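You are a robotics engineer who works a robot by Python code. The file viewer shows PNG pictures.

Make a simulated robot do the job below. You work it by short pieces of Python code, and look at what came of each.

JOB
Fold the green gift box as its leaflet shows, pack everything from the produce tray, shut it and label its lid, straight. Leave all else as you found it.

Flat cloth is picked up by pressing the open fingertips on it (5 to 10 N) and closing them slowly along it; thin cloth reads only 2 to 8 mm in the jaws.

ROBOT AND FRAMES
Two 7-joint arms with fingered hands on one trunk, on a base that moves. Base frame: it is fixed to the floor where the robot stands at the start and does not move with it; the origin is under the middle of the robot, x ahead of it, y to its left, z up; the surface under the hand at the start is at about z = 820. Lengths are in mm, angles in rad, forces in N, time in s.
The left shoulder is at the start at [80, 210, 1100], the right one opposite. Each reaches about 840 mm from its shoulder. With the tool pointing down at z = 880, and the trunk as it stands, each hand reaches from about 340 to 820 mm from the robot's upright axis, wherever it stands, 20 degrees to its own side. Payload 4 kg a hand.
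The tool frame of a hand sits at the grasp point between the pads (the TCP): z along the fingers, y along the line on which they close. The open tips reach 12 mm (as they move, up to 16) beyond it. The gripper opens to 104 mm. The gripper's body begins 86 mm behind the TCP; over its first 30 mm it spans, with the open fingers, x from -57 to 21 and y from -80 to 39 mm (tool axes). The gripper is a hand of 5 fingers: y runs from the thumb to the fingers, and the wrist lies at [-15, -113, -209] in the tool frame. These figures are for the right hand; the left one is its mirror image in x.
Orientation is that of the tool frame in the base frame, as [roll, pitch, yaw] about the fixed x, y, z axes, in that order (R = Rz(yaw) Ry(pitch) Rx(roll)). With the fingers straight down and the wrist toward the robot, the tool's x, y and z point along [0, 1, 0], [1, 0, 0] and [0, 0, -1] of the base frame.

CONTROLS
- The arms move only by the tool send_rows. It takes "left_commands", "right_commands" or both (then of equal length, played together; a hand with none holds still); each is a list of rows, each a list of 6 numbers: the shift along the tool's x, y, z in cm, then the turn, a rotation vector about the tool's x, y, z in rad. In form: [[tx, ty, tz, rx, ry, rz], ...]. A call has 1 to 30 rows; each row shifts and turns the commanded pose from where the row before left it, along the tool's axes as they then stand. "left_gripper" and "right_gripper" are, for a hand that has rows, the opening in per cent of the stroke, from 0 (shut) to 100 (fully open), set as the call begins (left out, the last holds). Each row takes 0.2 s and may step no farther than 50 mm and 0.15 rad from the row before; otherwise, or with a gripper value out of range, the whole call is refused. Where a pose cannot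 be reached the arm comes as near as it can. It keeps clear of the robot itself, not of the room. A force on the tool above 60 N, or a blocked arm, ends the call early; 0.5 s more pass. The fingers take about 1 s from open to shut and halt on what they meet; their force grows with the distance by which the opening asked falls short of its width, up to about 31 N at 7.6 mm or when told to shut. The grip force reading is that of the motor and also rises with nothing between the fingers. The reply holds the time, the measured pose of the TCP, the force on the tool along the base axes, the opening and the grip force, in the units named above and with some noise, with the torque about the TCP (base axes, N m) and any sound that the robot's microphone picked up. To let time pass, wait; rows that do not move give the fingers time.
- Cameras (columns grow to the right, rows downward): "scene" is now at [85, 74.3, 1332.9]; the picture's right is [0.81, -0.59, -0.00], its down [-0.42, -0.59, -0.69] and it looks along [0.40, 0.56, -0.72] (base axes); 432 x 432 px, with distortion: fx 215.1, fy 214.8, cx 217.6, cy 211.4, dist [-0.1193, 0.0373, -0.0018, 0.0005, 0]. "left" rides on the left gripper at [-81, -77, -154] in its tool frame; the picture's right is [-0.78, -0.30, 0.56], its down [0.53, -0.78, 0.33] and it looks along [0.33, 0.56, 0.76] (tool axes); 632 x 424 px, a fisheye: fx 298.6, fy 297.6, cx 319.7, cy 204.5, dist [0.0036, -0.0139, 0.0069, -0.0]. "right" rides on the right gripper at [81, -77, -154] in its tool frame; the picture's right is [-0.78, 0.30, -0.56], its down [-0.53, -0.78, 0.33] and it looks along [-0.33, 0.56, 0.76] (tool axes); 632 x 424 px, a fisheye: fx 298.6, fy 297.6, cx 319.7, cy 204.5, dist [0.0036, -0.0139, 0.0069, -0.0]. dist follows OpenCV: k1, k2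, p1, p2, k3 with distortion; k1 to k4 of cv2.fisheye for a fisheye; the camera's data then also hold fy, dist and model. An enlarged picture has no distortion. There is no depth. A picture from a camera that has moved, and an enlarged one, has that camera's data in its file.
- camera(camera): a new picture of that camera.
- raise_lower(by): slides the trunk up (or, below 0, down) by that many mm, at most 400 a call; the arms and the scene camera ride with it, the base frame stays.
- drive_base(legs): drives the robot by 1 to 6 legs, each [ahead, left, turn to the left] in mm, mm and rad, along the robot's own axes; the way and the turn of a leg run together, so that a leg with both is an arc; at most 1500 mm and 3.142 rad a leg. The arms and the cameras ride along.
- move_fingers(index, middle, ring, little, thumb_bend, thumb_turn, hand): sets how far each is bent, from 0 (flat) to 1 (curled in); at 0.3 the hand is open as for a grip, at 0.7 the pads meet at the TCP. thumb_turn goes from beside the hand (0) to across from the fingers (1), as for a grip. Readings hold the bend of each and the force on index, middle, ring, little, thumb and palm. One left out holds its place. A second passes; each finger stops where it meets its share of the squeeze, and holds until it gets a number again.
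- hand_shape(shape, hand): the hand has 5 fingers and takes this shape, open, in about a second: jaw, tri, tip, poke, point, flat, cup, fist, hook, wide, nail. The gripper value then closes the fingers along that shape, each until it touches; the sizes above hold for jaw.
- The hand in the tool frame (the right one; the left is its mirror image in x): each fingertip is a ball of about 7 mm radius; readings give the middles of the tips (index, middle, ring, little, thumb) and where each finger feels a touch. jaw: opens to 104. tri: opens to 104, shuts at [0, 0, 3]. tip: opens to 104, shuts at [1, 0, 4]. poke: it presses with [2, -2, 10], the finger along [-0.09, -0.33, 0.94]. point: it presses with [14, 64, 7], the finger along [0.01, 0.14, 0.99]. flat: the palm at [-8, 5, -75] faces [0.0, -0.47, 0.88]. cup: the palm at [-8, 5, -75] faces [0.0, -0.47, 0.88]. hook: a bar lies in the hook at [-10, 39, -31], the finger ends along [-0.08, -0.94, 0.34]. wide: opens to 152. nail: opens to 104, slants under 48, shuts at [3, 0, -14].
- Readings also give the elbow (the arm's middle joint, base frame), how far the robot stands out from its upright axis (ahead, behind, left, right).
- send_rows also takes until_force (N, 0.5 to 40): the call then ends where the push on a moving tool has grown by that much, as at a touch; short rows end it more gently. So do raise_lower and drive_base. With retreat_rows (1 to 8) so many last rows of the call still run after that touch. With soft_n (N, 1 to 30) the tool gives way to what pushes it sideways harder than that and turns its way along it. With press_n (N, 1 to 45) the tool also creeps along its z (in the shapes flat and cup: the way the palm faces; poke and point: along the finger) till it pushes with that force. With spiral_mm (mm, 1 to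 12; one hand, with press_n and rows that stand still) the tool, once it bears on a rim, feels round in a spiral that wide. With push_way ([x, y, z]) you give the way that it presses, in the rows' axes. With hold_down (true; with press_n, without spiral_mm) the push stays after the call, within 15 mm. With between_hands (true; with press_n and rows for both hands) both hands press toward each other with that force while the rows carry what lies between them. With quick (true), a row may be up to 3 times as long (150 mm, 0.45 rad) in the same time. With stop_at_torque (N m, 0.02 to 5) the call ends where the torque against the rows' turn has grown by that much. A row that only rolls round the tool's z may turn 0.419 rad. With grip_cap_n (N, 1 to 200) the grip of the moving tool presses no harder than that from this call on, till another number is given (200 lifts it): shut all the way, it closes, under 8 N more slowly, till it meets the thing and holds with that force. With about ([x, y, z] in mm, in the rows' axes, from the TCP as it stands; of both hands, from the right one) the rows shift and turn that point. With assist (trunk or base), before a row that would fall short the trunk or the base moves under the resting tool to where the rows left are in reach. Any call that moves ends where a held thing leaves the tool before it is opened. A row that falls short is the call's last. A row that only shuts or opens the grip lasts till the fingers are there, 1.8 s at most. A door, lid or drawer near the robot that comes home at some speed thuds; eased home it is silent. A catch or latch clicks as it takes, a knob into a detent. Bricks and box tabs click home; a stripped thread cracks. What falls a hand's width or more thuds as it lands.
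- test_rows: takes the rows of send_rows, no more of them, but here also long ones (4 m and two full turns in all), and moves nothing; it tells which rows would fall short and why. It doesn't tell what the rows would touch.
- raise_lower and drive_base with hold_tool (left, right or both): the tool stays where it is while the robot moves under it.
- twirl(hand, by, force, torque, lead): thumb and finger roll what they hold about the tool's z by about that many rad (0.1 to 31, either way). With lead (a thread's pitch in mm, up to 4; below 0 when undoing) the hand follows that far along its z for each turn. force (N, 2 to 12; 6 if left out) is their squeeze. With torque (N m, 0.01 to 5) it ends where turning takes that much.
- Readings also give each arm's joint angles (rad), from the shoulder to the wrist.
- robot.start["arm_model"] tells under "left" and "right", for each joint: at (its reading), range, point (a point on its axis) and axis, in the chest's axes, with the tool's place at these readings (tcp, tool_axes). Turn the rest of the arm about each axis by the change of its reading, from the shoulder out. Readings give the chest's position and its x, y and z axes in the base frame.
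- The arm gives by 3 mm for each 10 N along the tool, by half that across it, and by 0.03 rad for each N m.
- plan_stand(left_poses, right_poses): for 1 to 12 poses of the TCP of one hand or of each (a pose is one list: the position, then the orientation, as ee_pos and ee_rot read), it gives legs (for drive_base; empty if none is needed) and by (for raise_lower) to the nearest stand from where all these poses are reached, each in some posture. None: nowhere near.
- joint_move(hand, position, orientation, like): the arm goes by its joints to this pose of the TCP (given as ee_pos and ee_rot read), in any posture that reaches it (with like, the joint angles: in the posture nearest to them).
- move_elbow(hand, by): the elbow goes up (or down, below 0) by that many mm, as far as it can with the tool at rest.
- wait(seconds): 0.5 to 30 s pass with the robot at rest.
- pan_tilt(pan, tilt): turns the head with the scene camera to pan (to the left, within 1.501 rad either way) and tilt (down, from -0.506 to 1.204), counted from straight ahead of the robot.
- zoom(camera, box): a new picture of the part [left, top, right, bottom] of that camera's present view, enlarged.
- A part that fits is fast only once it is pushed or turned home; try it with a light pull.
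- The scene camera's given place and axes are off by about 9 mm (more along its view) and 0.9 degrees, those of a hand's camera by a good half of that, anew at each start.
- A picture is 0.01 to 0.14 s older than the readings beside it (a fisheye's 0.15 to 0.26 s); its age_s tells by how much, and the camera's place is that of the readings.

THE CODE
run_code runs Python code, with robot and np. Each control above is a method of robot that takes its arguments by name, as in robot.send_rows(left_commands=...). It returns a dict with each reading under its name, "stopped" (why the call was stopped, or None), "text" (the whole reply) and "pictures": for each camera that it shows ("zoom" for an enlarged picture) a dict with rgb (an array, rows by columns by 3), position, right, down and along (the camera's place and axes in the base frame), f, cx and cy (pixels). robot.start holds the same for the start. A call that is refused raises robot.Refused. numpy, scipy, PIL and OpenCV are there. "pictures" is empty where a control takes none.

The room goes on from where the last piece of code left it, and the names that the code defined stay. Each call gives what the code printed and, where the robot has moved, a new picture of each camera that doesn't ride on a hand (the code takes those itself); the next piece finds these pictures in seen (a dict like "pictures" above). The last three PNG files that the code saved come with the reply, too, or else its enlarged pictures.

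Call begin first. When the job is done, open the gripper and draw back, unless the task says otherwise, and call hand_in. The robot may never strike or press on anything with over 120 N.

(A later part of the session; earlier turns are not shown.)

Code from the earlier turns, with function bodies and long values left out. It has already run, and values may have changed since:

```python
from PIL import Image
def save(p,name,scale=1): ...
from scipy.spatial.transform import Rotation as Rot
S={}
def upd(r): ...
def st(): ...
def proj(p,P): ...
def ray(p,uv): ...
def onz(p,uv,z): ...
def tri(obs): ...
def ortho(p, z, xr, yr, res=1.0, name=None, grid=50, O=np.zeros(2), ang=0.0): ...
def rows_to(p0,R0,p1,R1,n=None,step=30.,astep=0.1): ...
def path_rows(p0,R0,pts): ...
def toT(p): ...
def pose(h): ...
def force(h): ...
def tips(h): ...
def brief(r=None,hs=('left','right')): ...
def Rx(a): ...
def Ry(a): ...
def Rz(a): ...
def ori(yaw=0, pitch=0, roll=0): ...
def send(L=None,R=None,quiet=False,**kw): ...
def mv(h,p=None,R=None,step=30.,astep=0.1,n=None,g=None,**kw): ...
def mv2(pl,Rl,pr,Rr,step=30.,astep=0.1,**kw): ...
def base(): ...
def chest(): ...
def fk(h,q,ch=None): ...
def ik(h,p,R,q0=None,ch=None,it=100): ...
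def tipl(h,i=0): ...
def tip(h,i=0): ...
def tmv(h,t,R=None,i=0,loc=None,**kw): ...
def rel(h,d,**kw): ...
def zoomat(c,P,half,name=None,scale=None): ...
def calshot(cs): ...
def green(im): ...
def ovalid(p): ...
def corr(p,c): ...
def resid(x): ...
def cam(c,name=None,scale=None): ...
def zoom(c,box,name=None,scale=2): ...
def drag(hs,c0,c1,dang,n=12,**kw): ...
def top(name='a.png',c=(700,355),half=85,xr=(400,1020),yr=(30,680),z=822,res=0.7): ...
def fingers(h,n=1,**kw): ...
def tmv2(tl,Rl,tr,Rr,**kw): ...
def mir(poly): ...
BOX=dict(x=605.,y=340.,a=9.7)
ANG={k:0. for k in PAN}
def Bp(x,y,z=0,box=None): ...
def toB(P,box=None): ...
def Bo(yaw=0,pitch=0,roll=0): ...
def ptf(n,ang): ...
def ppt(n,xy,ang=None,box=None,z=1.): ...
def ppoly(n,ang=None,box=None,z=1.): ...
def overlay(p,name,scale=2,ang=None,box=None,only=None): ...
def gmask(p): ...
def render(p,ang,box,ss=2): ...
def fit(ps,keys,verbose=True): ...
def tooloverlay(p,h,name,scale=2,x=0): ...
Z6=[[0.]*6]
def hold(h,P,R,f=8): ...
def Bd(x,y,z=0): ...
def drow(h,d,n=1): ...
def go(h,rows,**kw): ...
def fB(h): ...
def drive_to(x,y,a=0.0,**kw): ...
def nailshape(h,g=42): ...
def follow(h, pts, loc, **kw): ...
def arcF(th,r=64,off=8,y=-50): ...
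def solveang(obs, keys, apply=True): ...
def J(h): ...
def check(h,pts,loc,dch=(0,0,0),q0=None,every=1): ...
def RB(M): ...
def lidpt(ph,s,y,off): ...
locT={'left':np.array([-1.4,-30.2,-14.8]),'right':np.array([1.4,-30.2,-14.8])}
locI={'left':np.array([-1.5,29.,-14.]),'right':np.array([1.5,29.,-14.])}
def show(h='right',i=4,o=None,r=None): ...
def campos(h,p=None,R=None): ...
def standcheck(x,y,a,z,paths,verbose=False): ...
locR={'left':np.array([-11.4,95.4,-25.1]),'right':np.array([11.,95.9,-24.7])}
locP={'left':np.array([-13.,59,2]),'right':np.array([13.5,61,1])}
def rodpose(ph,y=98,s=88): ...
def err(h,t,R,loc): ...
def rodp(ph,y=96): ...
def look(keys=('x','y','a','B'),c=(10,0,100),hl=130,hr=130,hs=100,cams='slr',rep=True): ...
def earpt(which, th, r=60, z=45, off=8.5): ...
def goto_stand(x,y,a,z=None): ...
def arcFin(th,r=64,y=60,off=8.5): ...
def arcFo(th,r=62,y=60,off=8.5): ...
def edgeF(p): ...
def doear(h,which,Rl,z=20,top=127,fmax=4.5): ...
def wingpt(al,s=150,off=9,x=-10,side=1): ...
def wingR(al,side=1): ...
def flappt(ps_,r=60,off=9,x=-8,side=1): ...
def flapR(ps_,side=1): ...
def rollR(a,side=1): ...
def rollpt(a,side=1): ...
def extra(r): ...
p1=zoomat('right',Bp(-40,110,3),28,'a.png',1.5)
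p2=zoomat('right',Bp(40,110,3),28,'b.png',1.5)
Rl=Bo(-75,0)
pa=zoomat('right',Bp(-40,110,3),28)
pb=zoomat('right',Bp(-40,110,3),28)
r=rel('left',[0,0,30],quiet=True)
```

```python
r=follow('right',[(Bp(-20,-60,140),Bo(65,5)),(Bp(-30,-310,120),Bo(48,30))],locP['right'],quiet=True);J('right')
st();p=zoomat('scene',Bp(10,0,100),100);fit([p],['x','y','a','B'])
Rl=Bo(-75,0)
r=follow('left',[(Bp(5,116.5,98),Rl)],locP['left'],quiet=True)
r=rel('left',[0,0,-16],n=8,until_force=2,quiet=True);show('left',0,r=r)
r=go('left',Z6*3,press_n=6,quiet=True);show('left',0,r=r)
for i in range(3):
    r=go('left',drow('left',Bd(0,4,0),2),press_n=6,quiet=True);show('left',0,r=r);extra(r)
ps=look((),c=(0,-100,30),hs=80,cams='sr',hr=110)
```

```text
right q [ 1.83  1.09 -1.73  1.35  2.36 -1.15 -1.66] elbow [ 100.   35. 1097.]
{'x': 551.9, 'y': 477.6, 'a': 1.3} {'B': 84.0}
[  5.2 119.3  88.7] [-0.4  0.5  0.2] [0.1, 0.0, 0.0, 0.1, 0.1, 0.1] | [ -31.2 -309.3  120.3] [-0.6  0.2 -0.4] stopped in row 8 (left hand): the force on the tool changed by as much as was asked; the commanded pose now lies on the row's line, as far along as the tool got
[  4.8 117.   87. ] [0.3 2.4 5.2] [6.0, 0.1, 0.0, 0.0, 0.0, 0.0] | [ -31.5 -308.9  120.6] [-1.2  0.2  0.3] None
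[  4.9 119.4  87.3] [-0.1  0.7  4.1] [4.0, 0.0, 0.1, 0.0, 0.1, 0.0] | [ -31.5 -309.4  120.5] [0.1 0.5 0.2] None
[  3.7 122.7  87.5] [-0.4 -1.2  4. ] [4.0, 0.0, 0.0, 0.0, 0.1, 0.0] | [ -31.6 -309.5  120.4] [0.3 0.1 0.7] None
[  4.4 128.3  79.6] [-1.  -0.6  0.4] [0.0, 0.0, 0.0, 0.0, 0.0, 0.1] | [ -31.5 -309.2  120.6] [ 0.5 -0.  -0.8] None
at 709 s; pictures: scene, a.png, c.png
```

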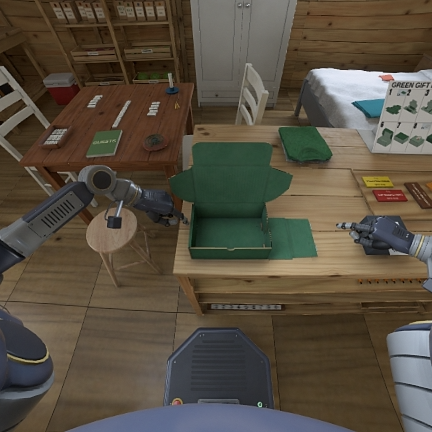

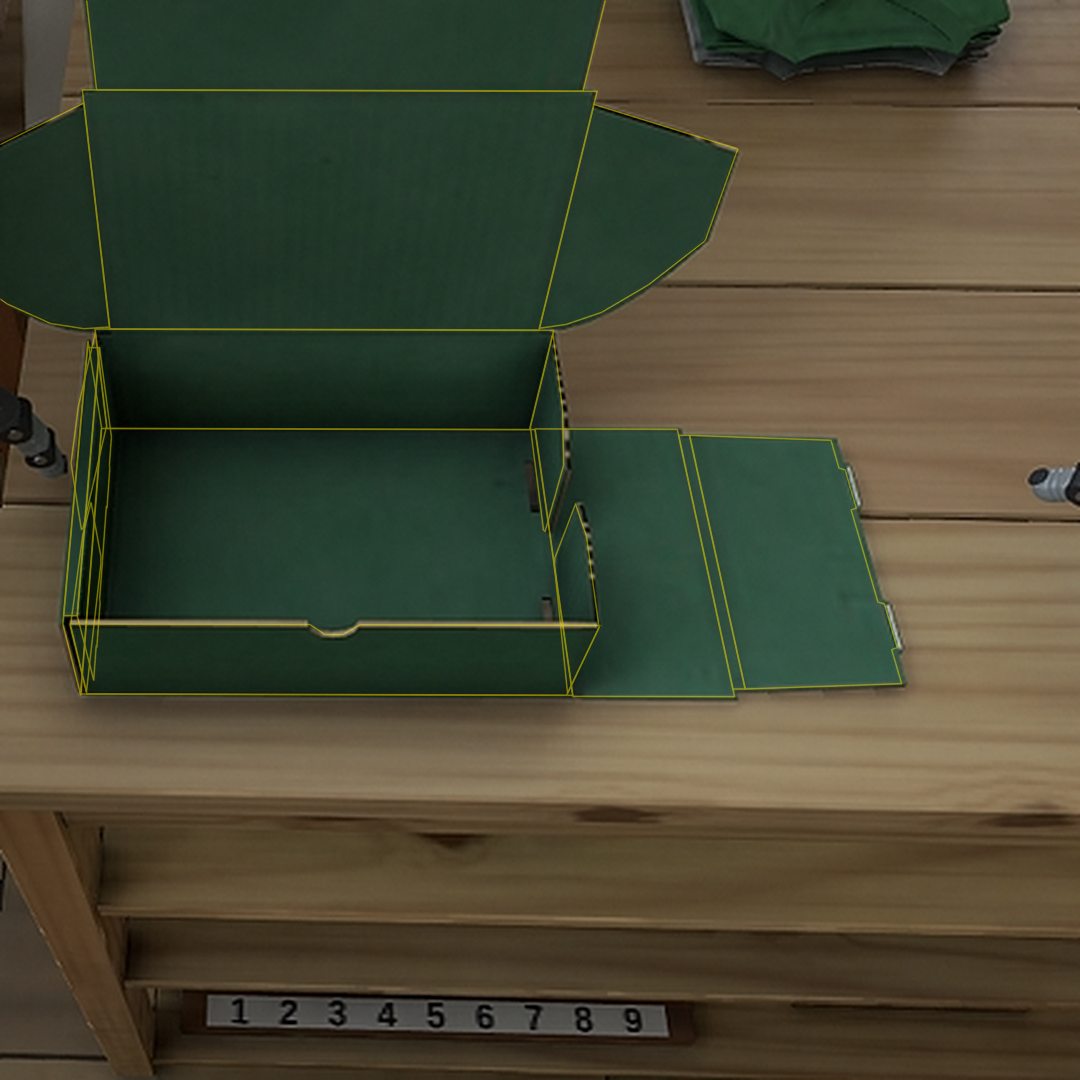

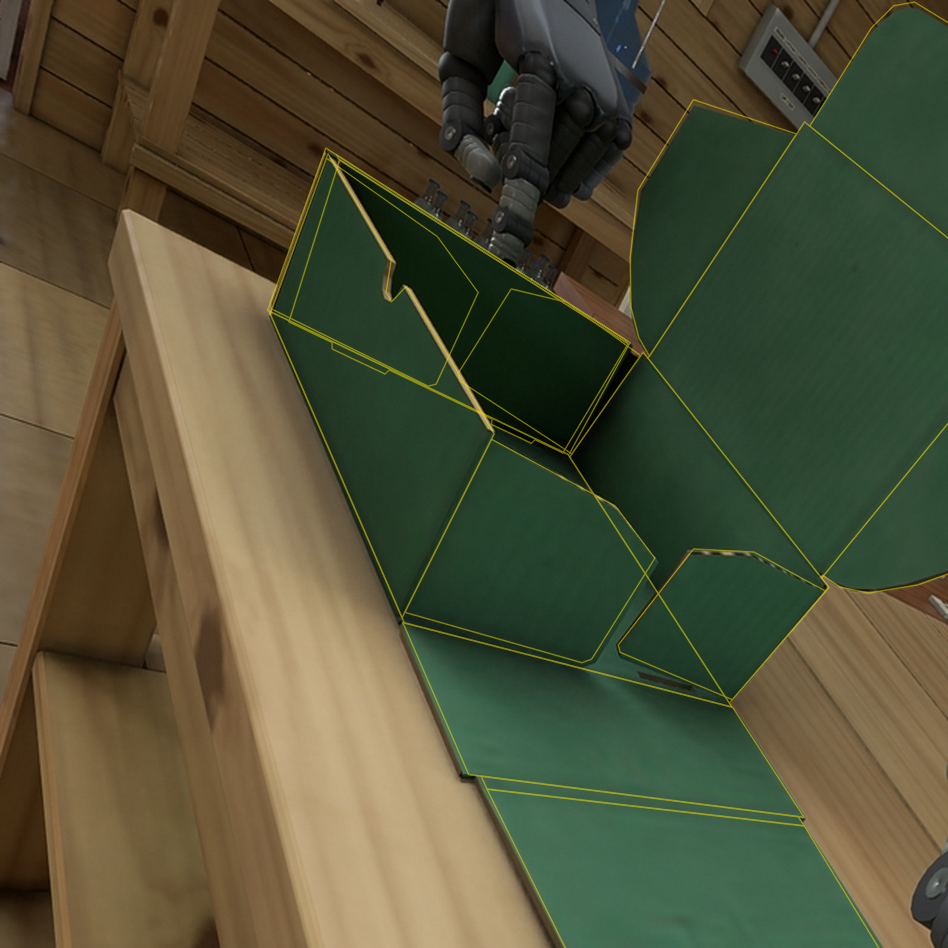

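```python
rel('left',Bd(0,15,60),quiet=True)
upd(robot.hand_shape(shape='jaw',hand='left'))
Rg=Bo(-90,0)
mv('left',Bp(-10,116.5,110),Rg,g=40,quiet=True)
r=mv('left',Bp(-10,116.5,60),Rg,until_force=4);J('left')
r=go('left',Z6*5,left_gripper=0,grip_cap_n=12);print(S['left_fingertips'])
def rotabout(h,c,M,n=6,extra_d=(0,0,0)):
    p,R=pose(h);rv=Rot.from_matrix(M).as_rotvec()
    return path_rows(p,R,[(c+Rot.from_rotvec(rv*i/n).as_matrix()@(p-c)+np.array(extra_d)*i/n,Rot.from_rotvec(rv*i/n).as_matrix()@R) for i in range(1,n+1)])
TILT=7.5
r=go('left',rotabout('left',Bp(0,120.5,0),RB(Rx(-TILT)),8,(0,0,-0.7)))
ps=look((),c=(0,-150,30),hs=80,cams='sr',hr=110)
```

```text
left pos [540.4 592.3 879.6] z [-0. -0. -1.] y [ 0.02 -1.    0.  ] F [-0.9  0.  -0.6] w 42.4 ff [0.1, 0.0, 0.0, 0.1, 0.0, 0.0]
  >> left joints allow a turn about the tool's z of: [2.443, -3.316]
left q [ 0.77  1.09 -1.6   1.5   1.62 -1.1  -0.96] elbow [ 339.  920. 1096.]
left pos [540.2 591.8 879.2] z [-0. -0. -1.] y [ 0.02 -1.    0.  ] F [-0.  -0.4  0.5] w 5.2 ff [6.7, 2.9, 0.6, 0.9, 11.0, 0.1]
  >> left joints allow a turn about the tool's z of: [2.443, -3.316]
[[-4.9, 7.6, 3.7], [11.3, 7.3, 2.6], [28.1, 6.4, 0.2], [43.0, 5.1, -12.5], [-0.1, -12.8, 3.5]]
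left pos [539.4 600.6 880.5] z [-0.   -0.13 -0.99] y [ 0.02 -0.99  0.13] F [ 0.9 -0.   0.2] w 5.0 ff [7.3, 2.4, 0.5, 1.3, 11.4, 0.0]
  >> left joints allow a turn about the tool's z of: [2.269, -2.443]
at 720 s; pictures: scene, a.png, c.png
```

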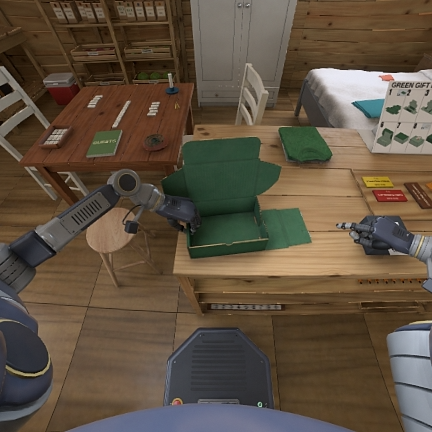

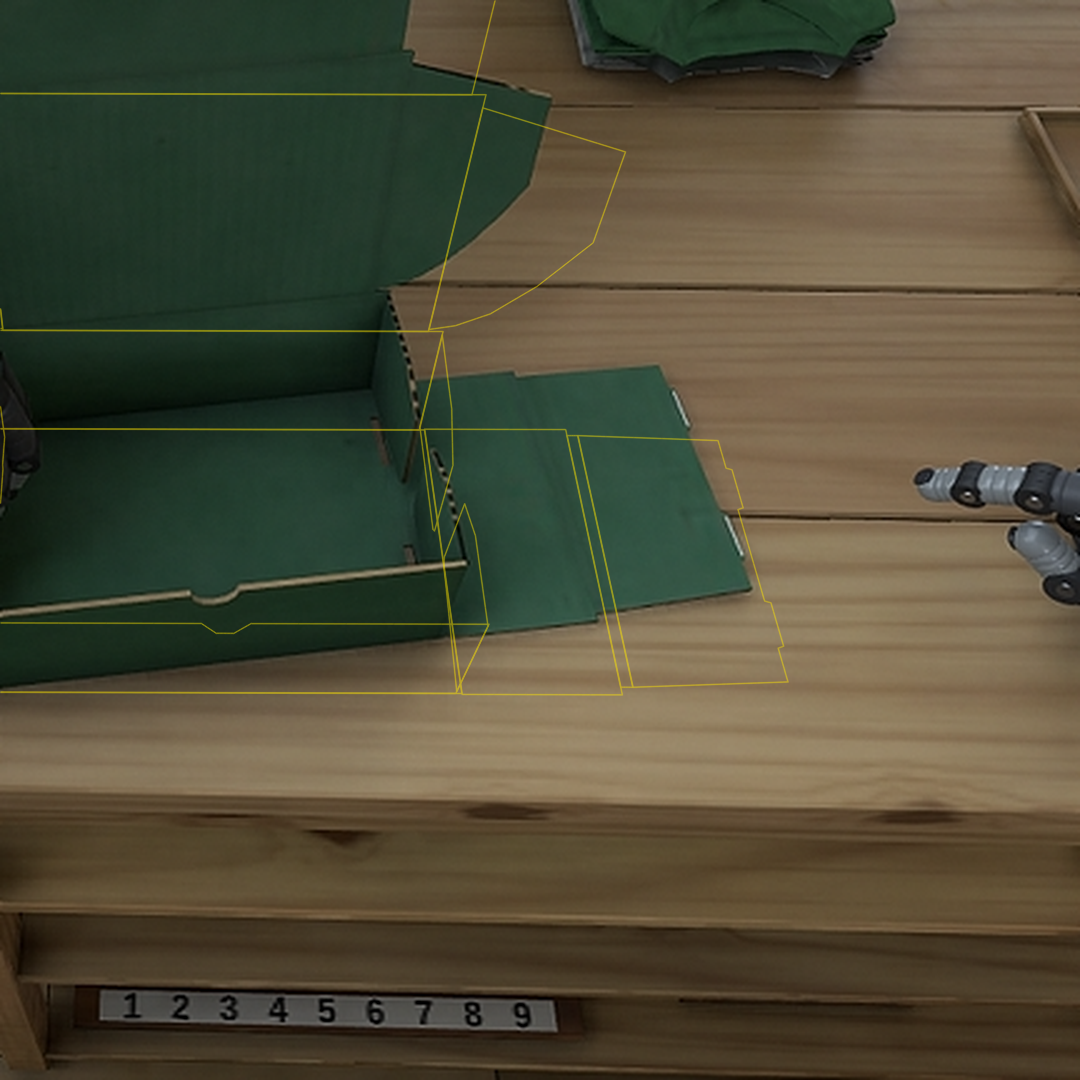

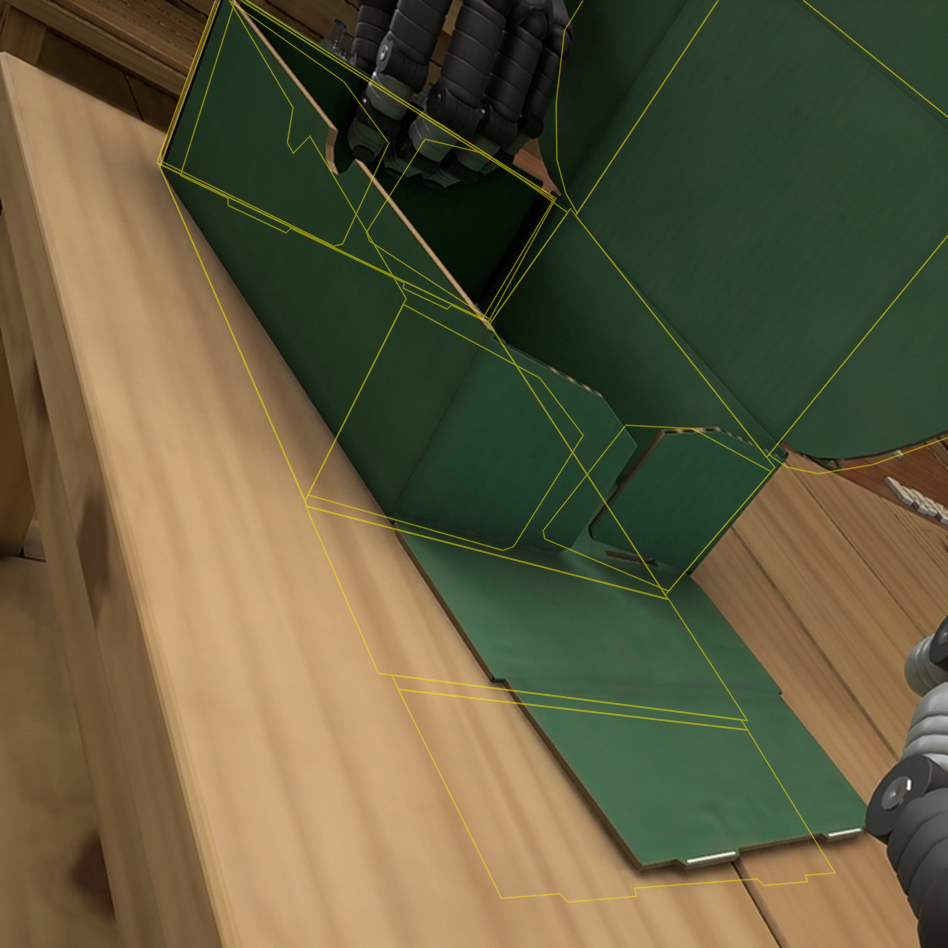

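```python
def tri2(a,b):
    X,e=tri([(a[0],(np.array(a[1])+.5)/a[2]-.5),(b[0],(np.array(b[1])+.5)/b[2]-.5)]);return X,np.round(e,1)
A,e=tri2((ps['s'],(750,590),2.5),(ps['r'],(645,863),1.5));print(toB(A),e)
Bq,e=tri2((ps['s'],(674,391),2.5),(ps['r'],(860,831),1.5));print(toB(Bq),e)
Cq,e=tri2((ps['s'],(597,621),2.5),(ps['r'],(493,679),1.5));print(toB(Cq),e)
Dq,e=tri2((ps['s'],(465,563),2.5),(ps['r'],(490,330),1.5));print(toB(Dq),e)
```

```text
[ -21.946 -274.238    3.946] [0.6 0.6]
[ 101.745 -262.677    3.684] [0.5 0.5]
[ -38.928 -193.287    0.731] [0.3 0.3]
[ -47.503 -110.084   78.528] [0.2 0.2]
at 720 s; pictures: none, as the robot has not moved
```

```python
p_,R_=pose('left')
r=mv('left',p_,Bo(-90,0),n=4)
BOX.update(x=558,y=486,a=9)
st();p=zoomat('scene',Bp(10,0,100),100);fit([p],['x','y','a','B']);overlay(p,'a.png',2.5)
print(toB(pose('left')[0]),S['left_finger forces'])
```

```text
left pos [539.6 602.5 881.9] z [-0. -0. -1.] y [ 0.03 -1.    0.  ] F [ 0.4 -0.4  0.2] w 3.6 ff [7.9, 2.1, 0.4, 0.3, 10.5, 0.0]
  >> left joints allow a turn about the tool's z of: [2.443, -2.269]
{'x': 563.1, 'y': 492.7, 'a': 6.8} {'B': 83.7}
[-10.501 111.818  61.9  ] [7.3, 2.1, 0.3, 0.6, 10.7, 0.0]
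at 721 s; pictures: scene, a.png
```

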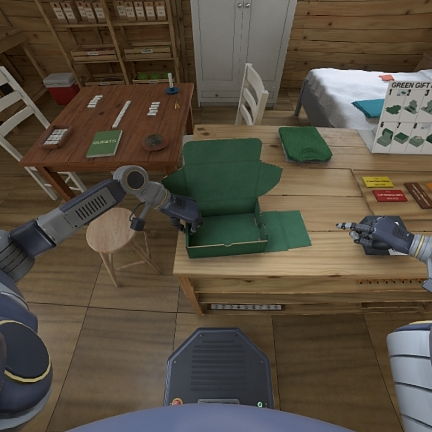

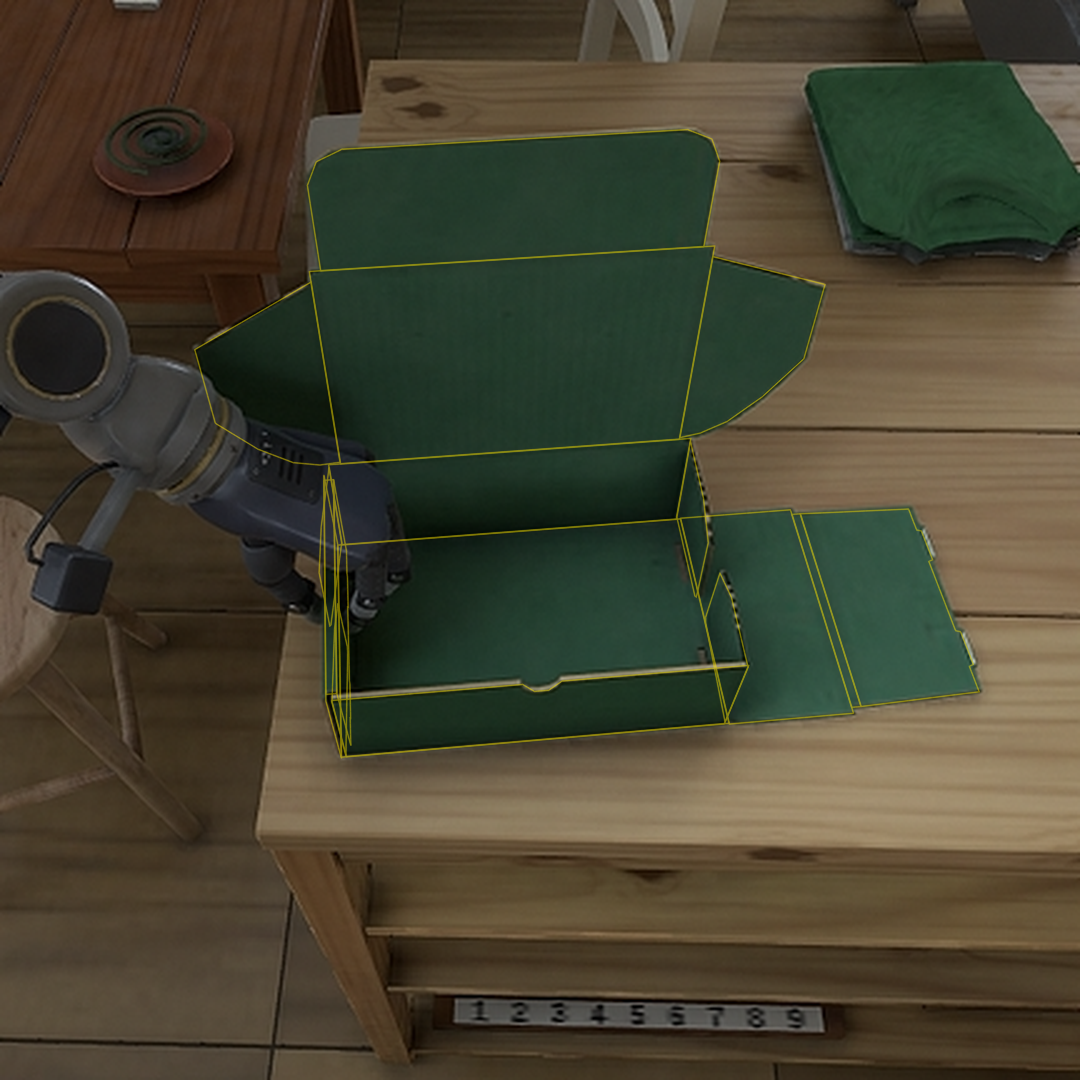

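```python
import inspect
print(BOX); print({k:round(float(v),1) for k,v in ANG.items()})
st()
p=cam('scene','a.png')
pl=cam('left','b.png'); pr=cam('right','c.png')
print(pose('left'),pose('right'),base())
print(locP,locT,locI,locR)
```

```text
{'x': np.float64(563.0940318993532), 'y': np.float64(492.71016356750135), 'a': np.float64(6.802019948558865)}
{'bot': 0.0, 'F': 90.0, 'B': 83.7, 'lid': 1.6, 'tuck': 1.8, 'eFL': 92.0, 'eBL': 84.0, 'SL': 90.0, 'TL': 90.0, 'IL': 90.0, 'dL': 17.4, 'eFR': 88.0, 'eBR': 92.0, 'SR': 0.0, 'TR': 0.0, 'IR': 0.0, 'dR': 0.3}
(array([539.517, 602.462, 881.8  ]), array([[ 1.   ,  0.025, -0.006],
       [ 0.025, -1.   , -0.009],
       [-0.006,  0.009, -1.   ]])) (array([502.638, 117.57 , 910.   ]), array([[-0.757,  0.567,  0.326],
       [ 0.654,  0.655,  0.379],
       [ 0.002,  0.5  , -0.866]])) (array([ 93.079, 501.349]), 0.026000000000000023)
{'left': array([-14.1,  63.3,   0.8]), 'right': array([13.5, 61.5,  1. ])} {'left': array([ -1.4, -30.2, -14.8]), 'right': array([  1.4, -30.2, -14.8])} {'left': array([ -1.5,  29. , -14. ]), 'right': array([  1.5,  29. , -14. ])} {'left': array([-11.4,  95.4, -25.1]), 'right': array([ 11. ,  95.9, -24.7])}
at 722 s; pictures: scene, a.png, b.png, c.png
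```

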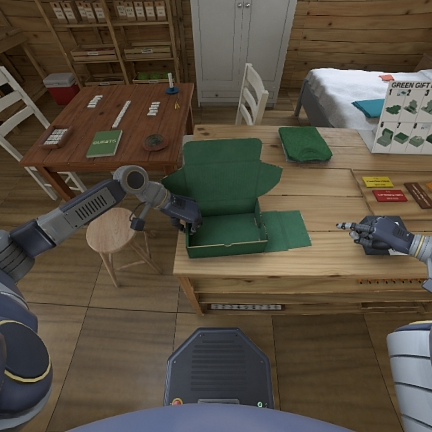

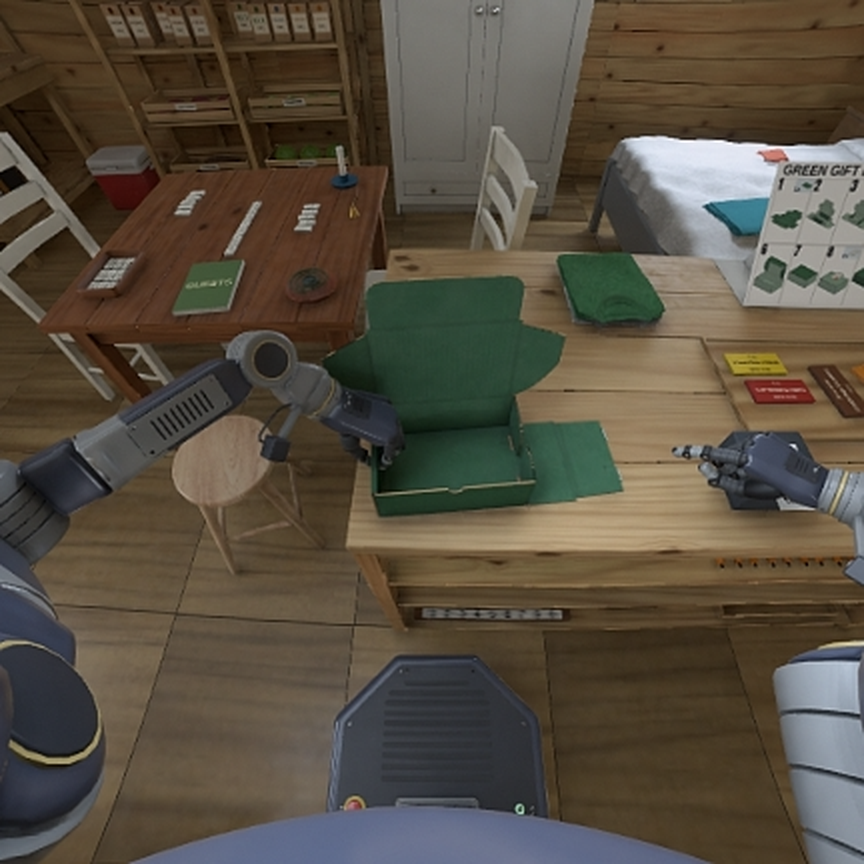

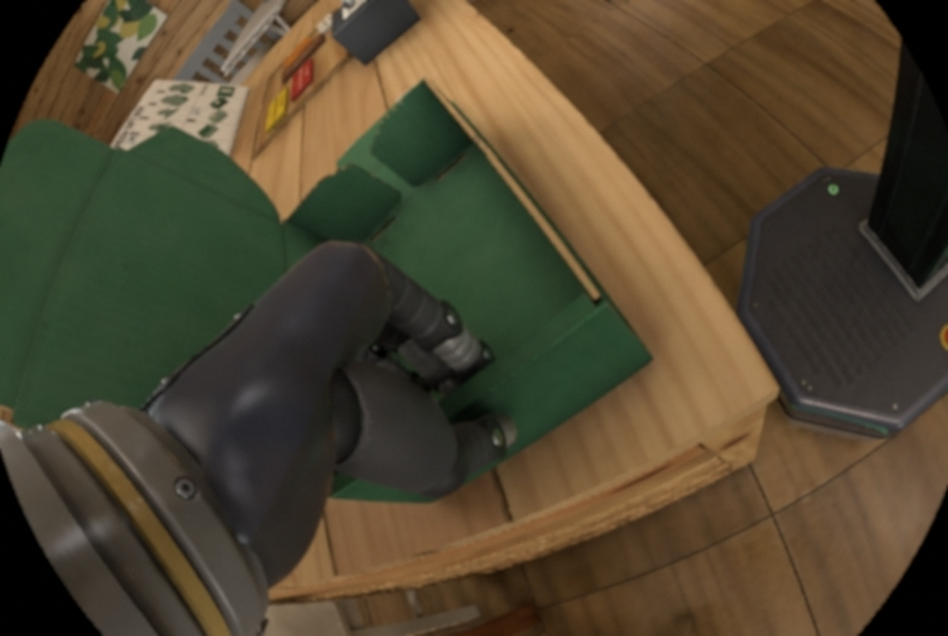

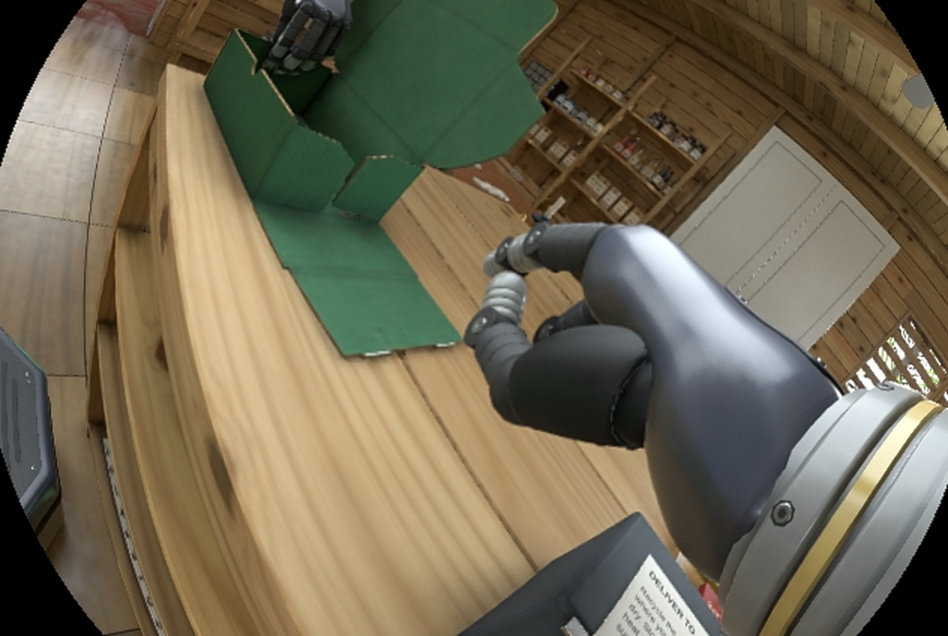

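```python
for n in ['SR','TR','IR','dR','eBR','eFR']:
    print(n, np.array([toB(P) for P in ppoly(n)]).round(0).tolist())
for h in ['left','right']: J(h)
tgt=dict(x=520.,y=484.,a=-15.)
for pt in [(-72,-281),(-72,-200),(-77,-119),(-77,119),(77,119),(77,-119),(72,-281)]:
    print(pt,Bp(*pt,0,box=tgt).round(0))
print(toB(pose('left')[0]))
pts=[(Bp(88,-215,40),Bo(45,20)),(Bp(88,-215,8),Bo(45,20)),(Bp(83,-215,8,box=tgt),ori(30,20))]
check('right',pts,locP['right'])
```

```text
SR [[-78.0, -119.0, 1.0], [-78.0, -198.0, 1.0], [78.0, -198.0, 1.0], [78.0, -120.0, 1.0]]
TR [[-74.0, -198.0, 1.0], [-74.0, -204.0, 1.0], [74.0, -204.0, 1.0], [74.0, -198.0, 1.0]]
IR [[-74.0, -204.0, 1.0], [-71.0, -281.0, 1.0], [-53.0, -281.0, 1.0], [-52.0, -284.0, 1.0], [-28.0, -284.0, 1.0], [-27.0, -281.0, 1.0], [27.0, -281.0, 1.0], [28.0, -284.0, 1.0], [52.0, -284.0, 1.0], [53.0, -281.0, 1.0], [71.0, -281.0, 1.0], [74.0, -204.0, 1.0]]
dR [[86.0, -109.0, 81.0], [86.0, -122.0, 84.0], [87.0, -138.0, 93.0], [89.0, -157.0, 113.0], [91.0, -177.0, 143.0], [95.0, -177.0, 199.0], [98.0, -109.0, 223.0]]
eBR [[78.0, -116.0, 3.0], [9.0, -114.0, 11.0], [6.0, -114.0, 14.0], [12.0, -114.0, 69.0], [38.0, -115.0, 79.0], [86.0, -116.0, 77.0]]
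eFR [[-78.0, -116.0, 4.0], [-8.0, -119.0, 4.0], [-5.0, -119.0, 6.0], [-5.0, -119.0, 60.0], [-30.0, -118.0, 74.0], [-78.0, -116.0, 76.0]]
left q [ 0.79  1.1  -1.6   1.5   1.64 -1.11 -0.99] elbow [ 334.  922. 1098.]
right q [ 1.83  1.09 -1.73  1.36  2.35 -1.15 -1.66] elbow [ 101.   38. 1102.]
(-72, -281) [378. 231. 820.]
(-72, -200) [399. 309. 820.]
(-77, -119) [415. 389. 820.]
(-77, 119) [476. 619. 820.]
(77, 119) [625. 579. 820.]
(77, -119) [564. 349. 820.]
(72, -281) [517. 194. 820.]
[-10.413 111.772  61.8  ]
0 err 0 0.0 [ 1.17  1.06 -1.72  1.12  2.23 -0.77 -1.46] elbow [ 268.   44. 1088.] wrist [552.  86. 998.]
1 err 0 0.0 [ 1.14  0.99 -1.7   1.02  2.24 -0.78 -1.55] elbow [ 272.   57. 1070.] wrist [552.  86. 966.]
2 err 0 0.0 [ 1.85  1.07 -2.25  1.7   2.12 -0.26 -1.37] elbow [  97.   34. 1100.] wrist [354. 112. 966.]
at 722 s; pictures: none, as the robot has not moved
```

```python
h='right'
tmv(h,Bp(92,-235,60),Bo(45,20),loc=locP[h],quiet=True)
tmv(h,Bp(90,-230,20),Bo(45,20),loc=locP[h],quiet=True)
r=rel(h,[0,0,-18],n=6,until_force=1.5,quiet=True);show(h,0,r=r)
b0=dict(BOX);tgt=dict(x=520.,y=484.,a=-15.)
pl,Rl=pose('left');pr,Rr=pose('right')
lB=toB(pl);RlB=Rz(-b0['a'])@Rl
tz=toB(tip(h))[2]
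# first: slide the finger up to the edge
r=tmv(h,Bp(80,-230,tz),Rr,loc=locP[h],n=3,quiet=True);show(h,0,r=r)
pr,Rr=pose('right')
L=[];R_=[]
for s in np.linspace(0,1,11)[1:]:
    b={k:b0[k]+(tgt[k]-b0[k])*s for k in b0}
    L.append((Bp(*lB,box=b),Rz(b['a'])@RlB))
    Rn=Rz((b['a']-b0['a'])*0.5)@Rr
    R_.append((Bp(79,-230,tz,box=b)-Rn@locP[h],Rn))
r=send(path_rows(pl,Rl,L),path_rows(pr,Rr,R_))
BOX.update(tgt)
ps=look(('x','y','a'),cams='sr')
```

```text
[  91.5 -229.2    4.6] [-0.2  0.8 -0.2] [0.6, 0.1, 0.1, 0.0, 0.1, 0.0] | [-16.3 103.9  56.2] [ 0.4  1.5 -0.6] stopped in row 6 (right hand): the force on the tool changed by as much as was asked; the commanded pose now lies on the row's line, as far along as the tool got
[  80.7 -230.7    7.5] [-0.   0.1  0.4] [0.4, 0.0, 0.1, 0.0, 0.0, 0.1] | [-16.4 103.8  56.2] [-0.2  0.3  0.2] None
left pos [538.8 592.4 880.2] z [-0.01 -0.   -1.  ] y [-0.35 -0.94  0.01] F [0.1 0.8 1.2] w 4.4 ff [7.6, 2.7, 0.5, 0.3, 11.3, 0.0]
right pos [501.6 194.7 804.2] z [ 0.26  0.23 -0.94] y [0.71 0.62 0.34] F [-0.2  0.4  0.2] w 95.9 ff [0.6, 0.0, 0.1, 0.1, 0.1, 0.1]
  >> left joints allow a turn about the tool's z of: [1.92, -2.793]
  >> right joints allow a turn about the tool's z of: [1.222, -2.618]
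{'x': 517.4, 'y': 483.4, 'a': -15.3} {}
at 731 s; pictures: scene, a.png, c.png
```

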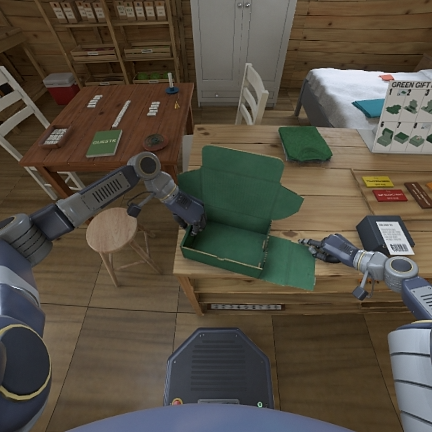

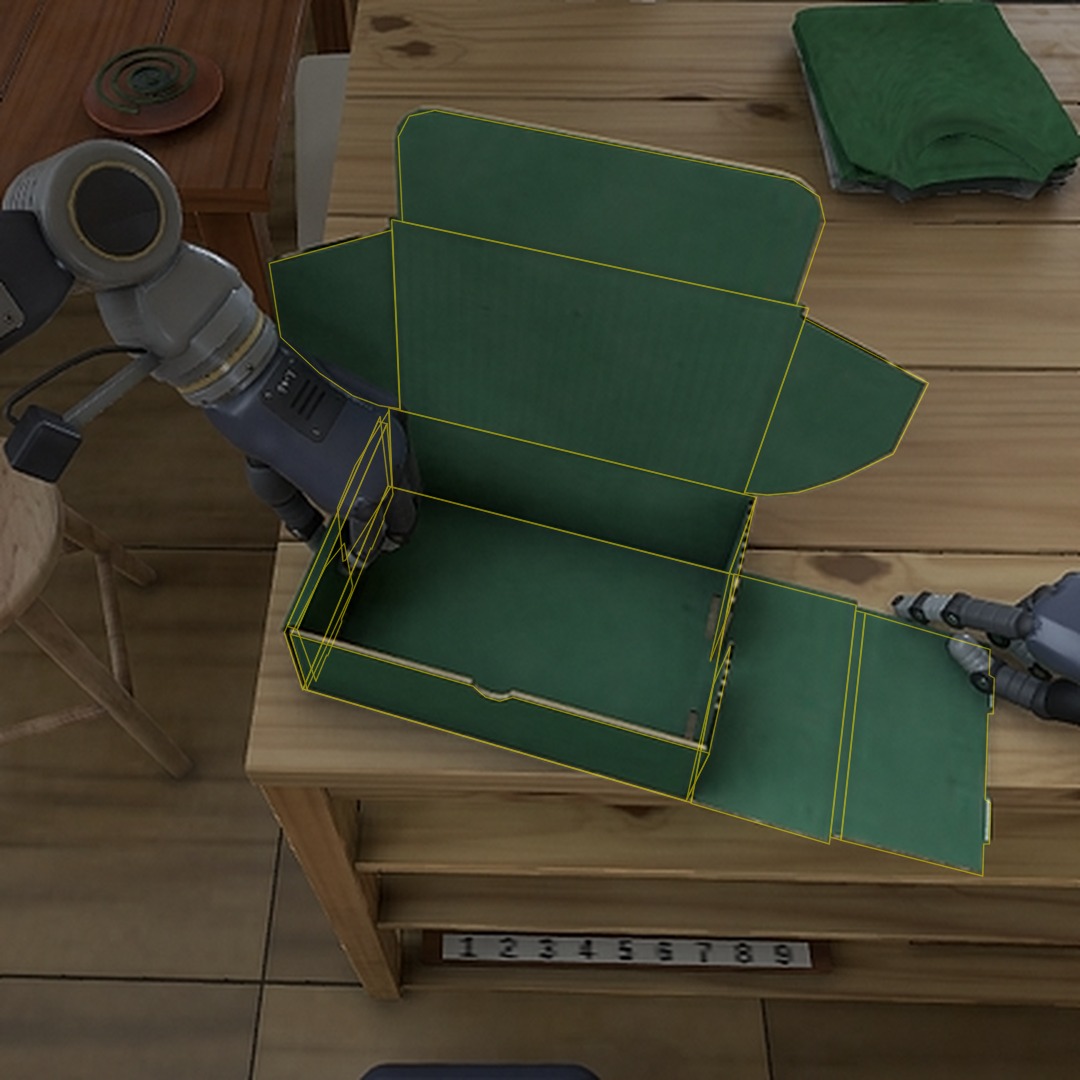

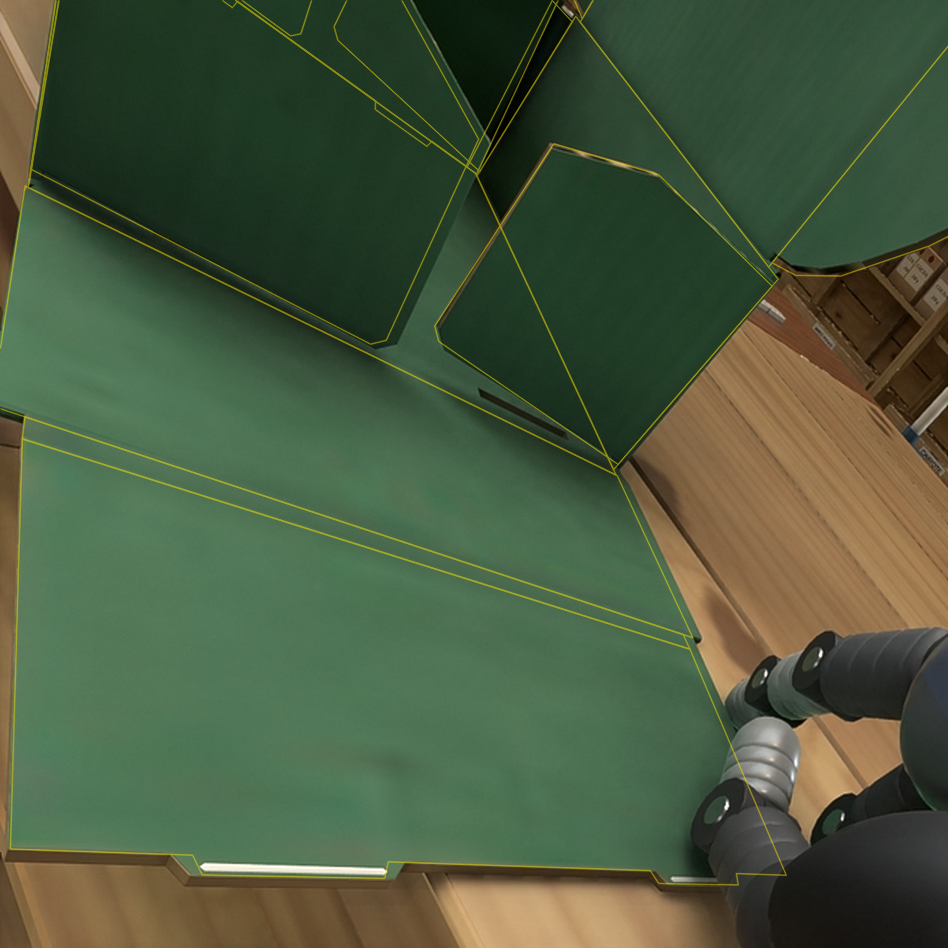

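```python
rel('right',[5,-5,60],quiet=True)
r=mv('left',n=5,g=40,grip_cap_n=200,quiet=True)
print(toB(tips('left')).round(0))
rel('left',[0,0,110],quiet=True)
upd(robot.hand_shape(shape='point',hand='left'))
print(tipl('left'),toB(tips('left')).round(0))
ps=look(('x','y','a'),cams='s')
check('left',[(Bp(-10,0,130),Bo(-78,-10)),(Bp(-10,0,9),Bo(-78,-10))],locP['left'])
pts=[(wingpt(al,146,x=-8,side=-1),wingR(al,-1)) for al in(25,40,55,70,82)]+[(flappt(a,57+0.06*a,side=-1),flapR(a,-1)) for a in(-6,30,60,94)]
check('right',pts,locP['right'])
```

```text
[[-17.  84.  57.]
 [ -0.  82.  57.]
 [ 17.  81.  61.]
 [ 30.  78.  73.]
 [ -5. 139.  57.]]
[-13.7  66.9  -1.9] [[-29.  46. 174.]
 [  2. 119. 223.]
 [ 17. 120. 227.]
 [ 30. 119. 233.]
 [-29.  81. 200.]]
{'x': 518.5, 'y': 484.5, 'a': -14.9} {}
0 err 0 0.0 [ 0.54  1.39 -1.55  1.59  1.67 -1.21 -0.65] elbow [ 404.  888. 1176.] wrist [ 545.  623. 1188.]
1 err 0 0.0 [ 0.53  1.17 -1.73  1.45  1.51 -1.02 -0.78] elbow [ 391.  876. 1116.] wrist [ 545.  623. 1067.]
0 err 19 14.7 [ 1.85  1.12 -2.42  1.23  2.84 -1.17 -2.43] elbow [ 100.   46. 1076.] wrist [321.  -9. 880.]
1 err 16 13.2 [ 1.85  1.27 -2.41  1.48  2.84 -0.98 -2.38] elbow [  95.   26. 1119.] wrist [338.  13. 942.]
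2 err 12 9.7 [ 1.85  1.36 -2.39  1.68  2.84 -0.82 -2.34] elbow [  92.   16. 1150.] wrist [344.  44. 989.]
3 err 28 10.9 [ 1.85  1.35 -2.23  1.84  2.84 -0.7  -2.02] elbow [  91.    7. 1194.] wrist [ 326.   87. 1023.]
4 err 0 0.0 [ 1.78  1.42 -2.22  1.95  2.83 -0.55 -1.96] elbow [ 109.    2. 1196.] wrist [ 348.  114. 1054.]
5 err 0 0.0 [ 1.66  1.47 -2.21  1.95  2.82 -0.52 -1.9 ] elbow [ 144.   -6. 1212.] wrist [ 371.  125. 1064.]
6 err 0 0.0 [ 1.42  1.66 -2.21  2.07  2.84 -0.25 -1.7 ] elbow [ 217.   -4. 1267.] wrist [ 390.  178. 1102.]
7 err 0 0.0 [ 1.12  1.83 -2.28  2.09  2.84 -0.05 -1.45] elbow [ 299.   31. 1318.] wrist [ 410.  226. 1118.]
8 err 0 0.0 [ 0.75  1.97 -2.45  2.05  2.84  0.06 -1.17] elbow [ 373.  103. 1360.] wrist [ 431.  271. 1118.]
at 738 s; pictures: scene, a.png
```

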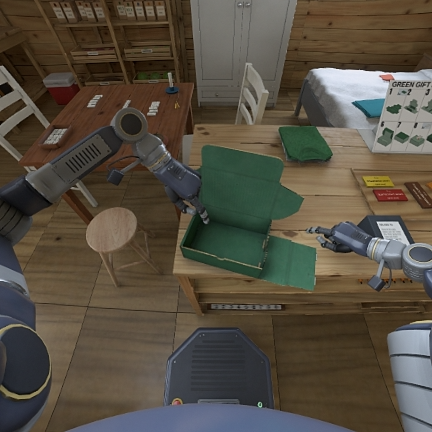

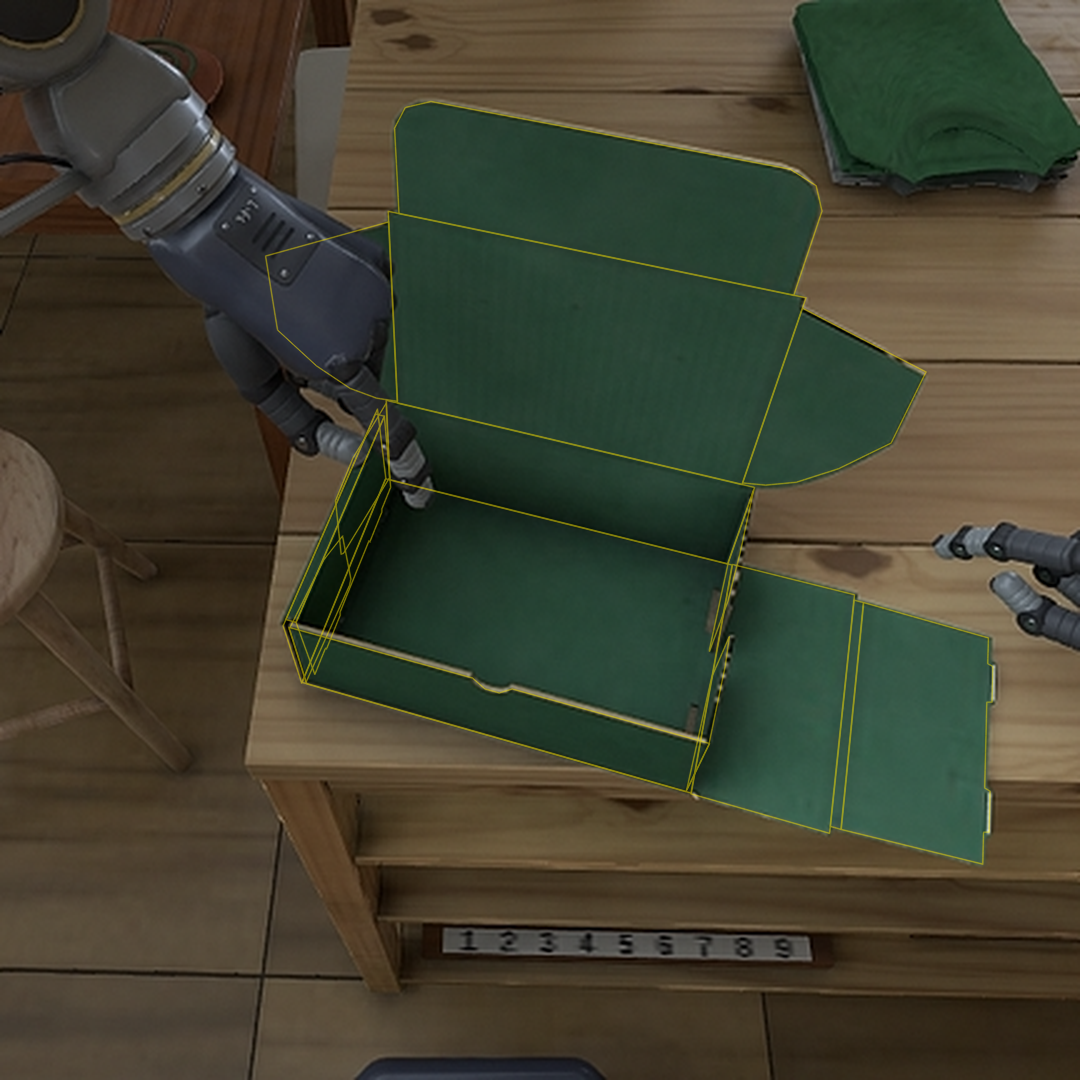

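```python
def wpt(al):
    x=np.interp(al,[0,12,45],[-52,-52,-8]);s=np.interp(al,[0,30],[151,146]);return wingpt(al,s,np.interp(al,[0,10,30],[16,14,9]),x,-1)
def wR(al): return Bo(np.interp(al,[0,90],[50,72]),np.interp(al,[0,55,90],[60,42,28]))
pR=[(wpt(al),wR(al)) for al in(0,20,40,60,82)]+[(flappt(a,57+0.06*a,side=-1),flapR(a,-1)) for a in(30,94)]+[(Bp(-18,-128.3,52),Bo(80,18)),(Bp(-18,-128.3,30),Bo(80,18))]
pL=[(Bp(-10,0,9),Bo(-78,-10)),(flappt(99,63,x=-36,side=-1),Bo(-82,0)),(rollpt(160,-1),rollR(160,-1))]
res=[]
for x in (-60,-10,40):
  for y in (380,440,500):
    for a in (-0.3,-0.15,0):
      for z in (1130,1200):
        o=standcheck(x,y,a,z,[('right',pR,locP['right']),('left',pL,locP['left'])])
        res.append((o[0]+o[2],-min(o[1],o[3]),x,y,a,z,o))
res.sort(key=lambda t:(round(t[0]/3),t[1]))
for r_ in res[:10]: print(r_)
```

```text
(np.float64(0.2), np.float64(-0.41), -60, 500, -0.15, 1200, [np.float64(0.0), np.float64(0.51), np.float64(0.2), np.float64(0.41)])
(np.float64(0.30000000000000004), np.float64(-0.41), -60, 500, 0, 1200, [np.float64(0.2), np.float64(0.41), np.float64(0.1), np.float64(0.47)])
(np.float64(0.0), np.float64(-0.39), -60, 440, 0, 1200, [np.float64(0.0), np.float64(0.51), np.float64(0.0), np.float64(0.39)])
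(np.float64(0.30000000000000004), np.float64(-0.36), -10, 500, -0.15, 1200, [np.float64(0.2), np.float64(0.38), np.float64(0.1), np.float64(0.36)])
(np.float64(0.4), np.float64(-0.34), -60, 500, 0, 1130, [np.float64(0.2), np.float64(0.34), np.float64(0.2), np.float64(0.36)])
(np.float64(0.2), np.float64(-0.34), -10, 440, 0, 1200, [np.float64(0.0), np.float64(0.39), np.float64(0.2), np.float64(0.34)])
(np.float64(0.2), np.float64(-0.33), -60, 440, -0.15, 1200, [np.float64(0.0), np.float64(0.62), np.float64(0.2), np.float64(0.33)])
(np.float64(0.1), np.float64(-0.33), -60, 500, -0.3, 1200, [np.float64(0.0), np.float64(0.6), np.float64(0.1), np.float64(0.33)])
(np.float64(0.0), np.float64(-0.32), -60, 380, 0, 1200, [np.float64(0.0), np.float64(0.58), np.float64(0.0), np.float64(0.32)])
(np.float64(0.30000000000000004), np.float64(-0.3), -60, 500, -0.15, 1130, [np.float64(0.2), np.float64(0.44), np.float64(0.1), np.float64(0.3)])
at 738 s; pictures: none, as the robot has not moved
```

```python
goto_stand(-20,470,-0.08,1200)
upd(robot.pan_tilt(pan=0.05,tilt=0.85))
ps=look(('x','y','a'),cams='s')
tmv('left',Bp(-10,0,150),Bo(-78,-10),quiet=True)
hold('left',Bp(-10,0,9),Bo(-78,-10),14)
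h='right'
tmv(h,Bp(-20,-320,70),Bo(50,40),loc=locP[h],quiet=True)
tmv(h,Bp(-70,-300,20),wR(0),loc=locP[h],quiet=True)
J('right');J('left')
ps=look(('x','y','a'),cams='sr',c=(-20,-150,0))
```

```text
base (array([-18.266, 469.533]), -0.07100000000000001) None
1202.0 None
left q [ 0.57  1.44 -1.31  0.94  1.96 -1.65 -1.44] elbow [ 326.  834. 1157.]
right q [ 1.22  1.2  -1.8   1.43  2.09 -0.54 -1.08] elbow [ 104.  -20. 1096.]
{'x': 518.9, 'y': 485.2, 'a': -15.1} {}
hold left [-10.6   1.3   8. ] [-0.1  3.5 13.3] [13.1, 0.1, 0.0, 0.1, 0.1, 0.0] None
right q [ 1.86  1.03 -2.14  1.53  2.86 -0.73 -2.14] elbow [ -67.   13. 1057.]
left q [ 0.55  1.21 -1.53  1.09  1.68 -1.2  -1.13] elbow [ 312.  819. 1096.]
{'x': 521.3, 'y': 485.4, 'a': -15.4} {}
at 752 s; pictures: scene, a.png, c.png
```

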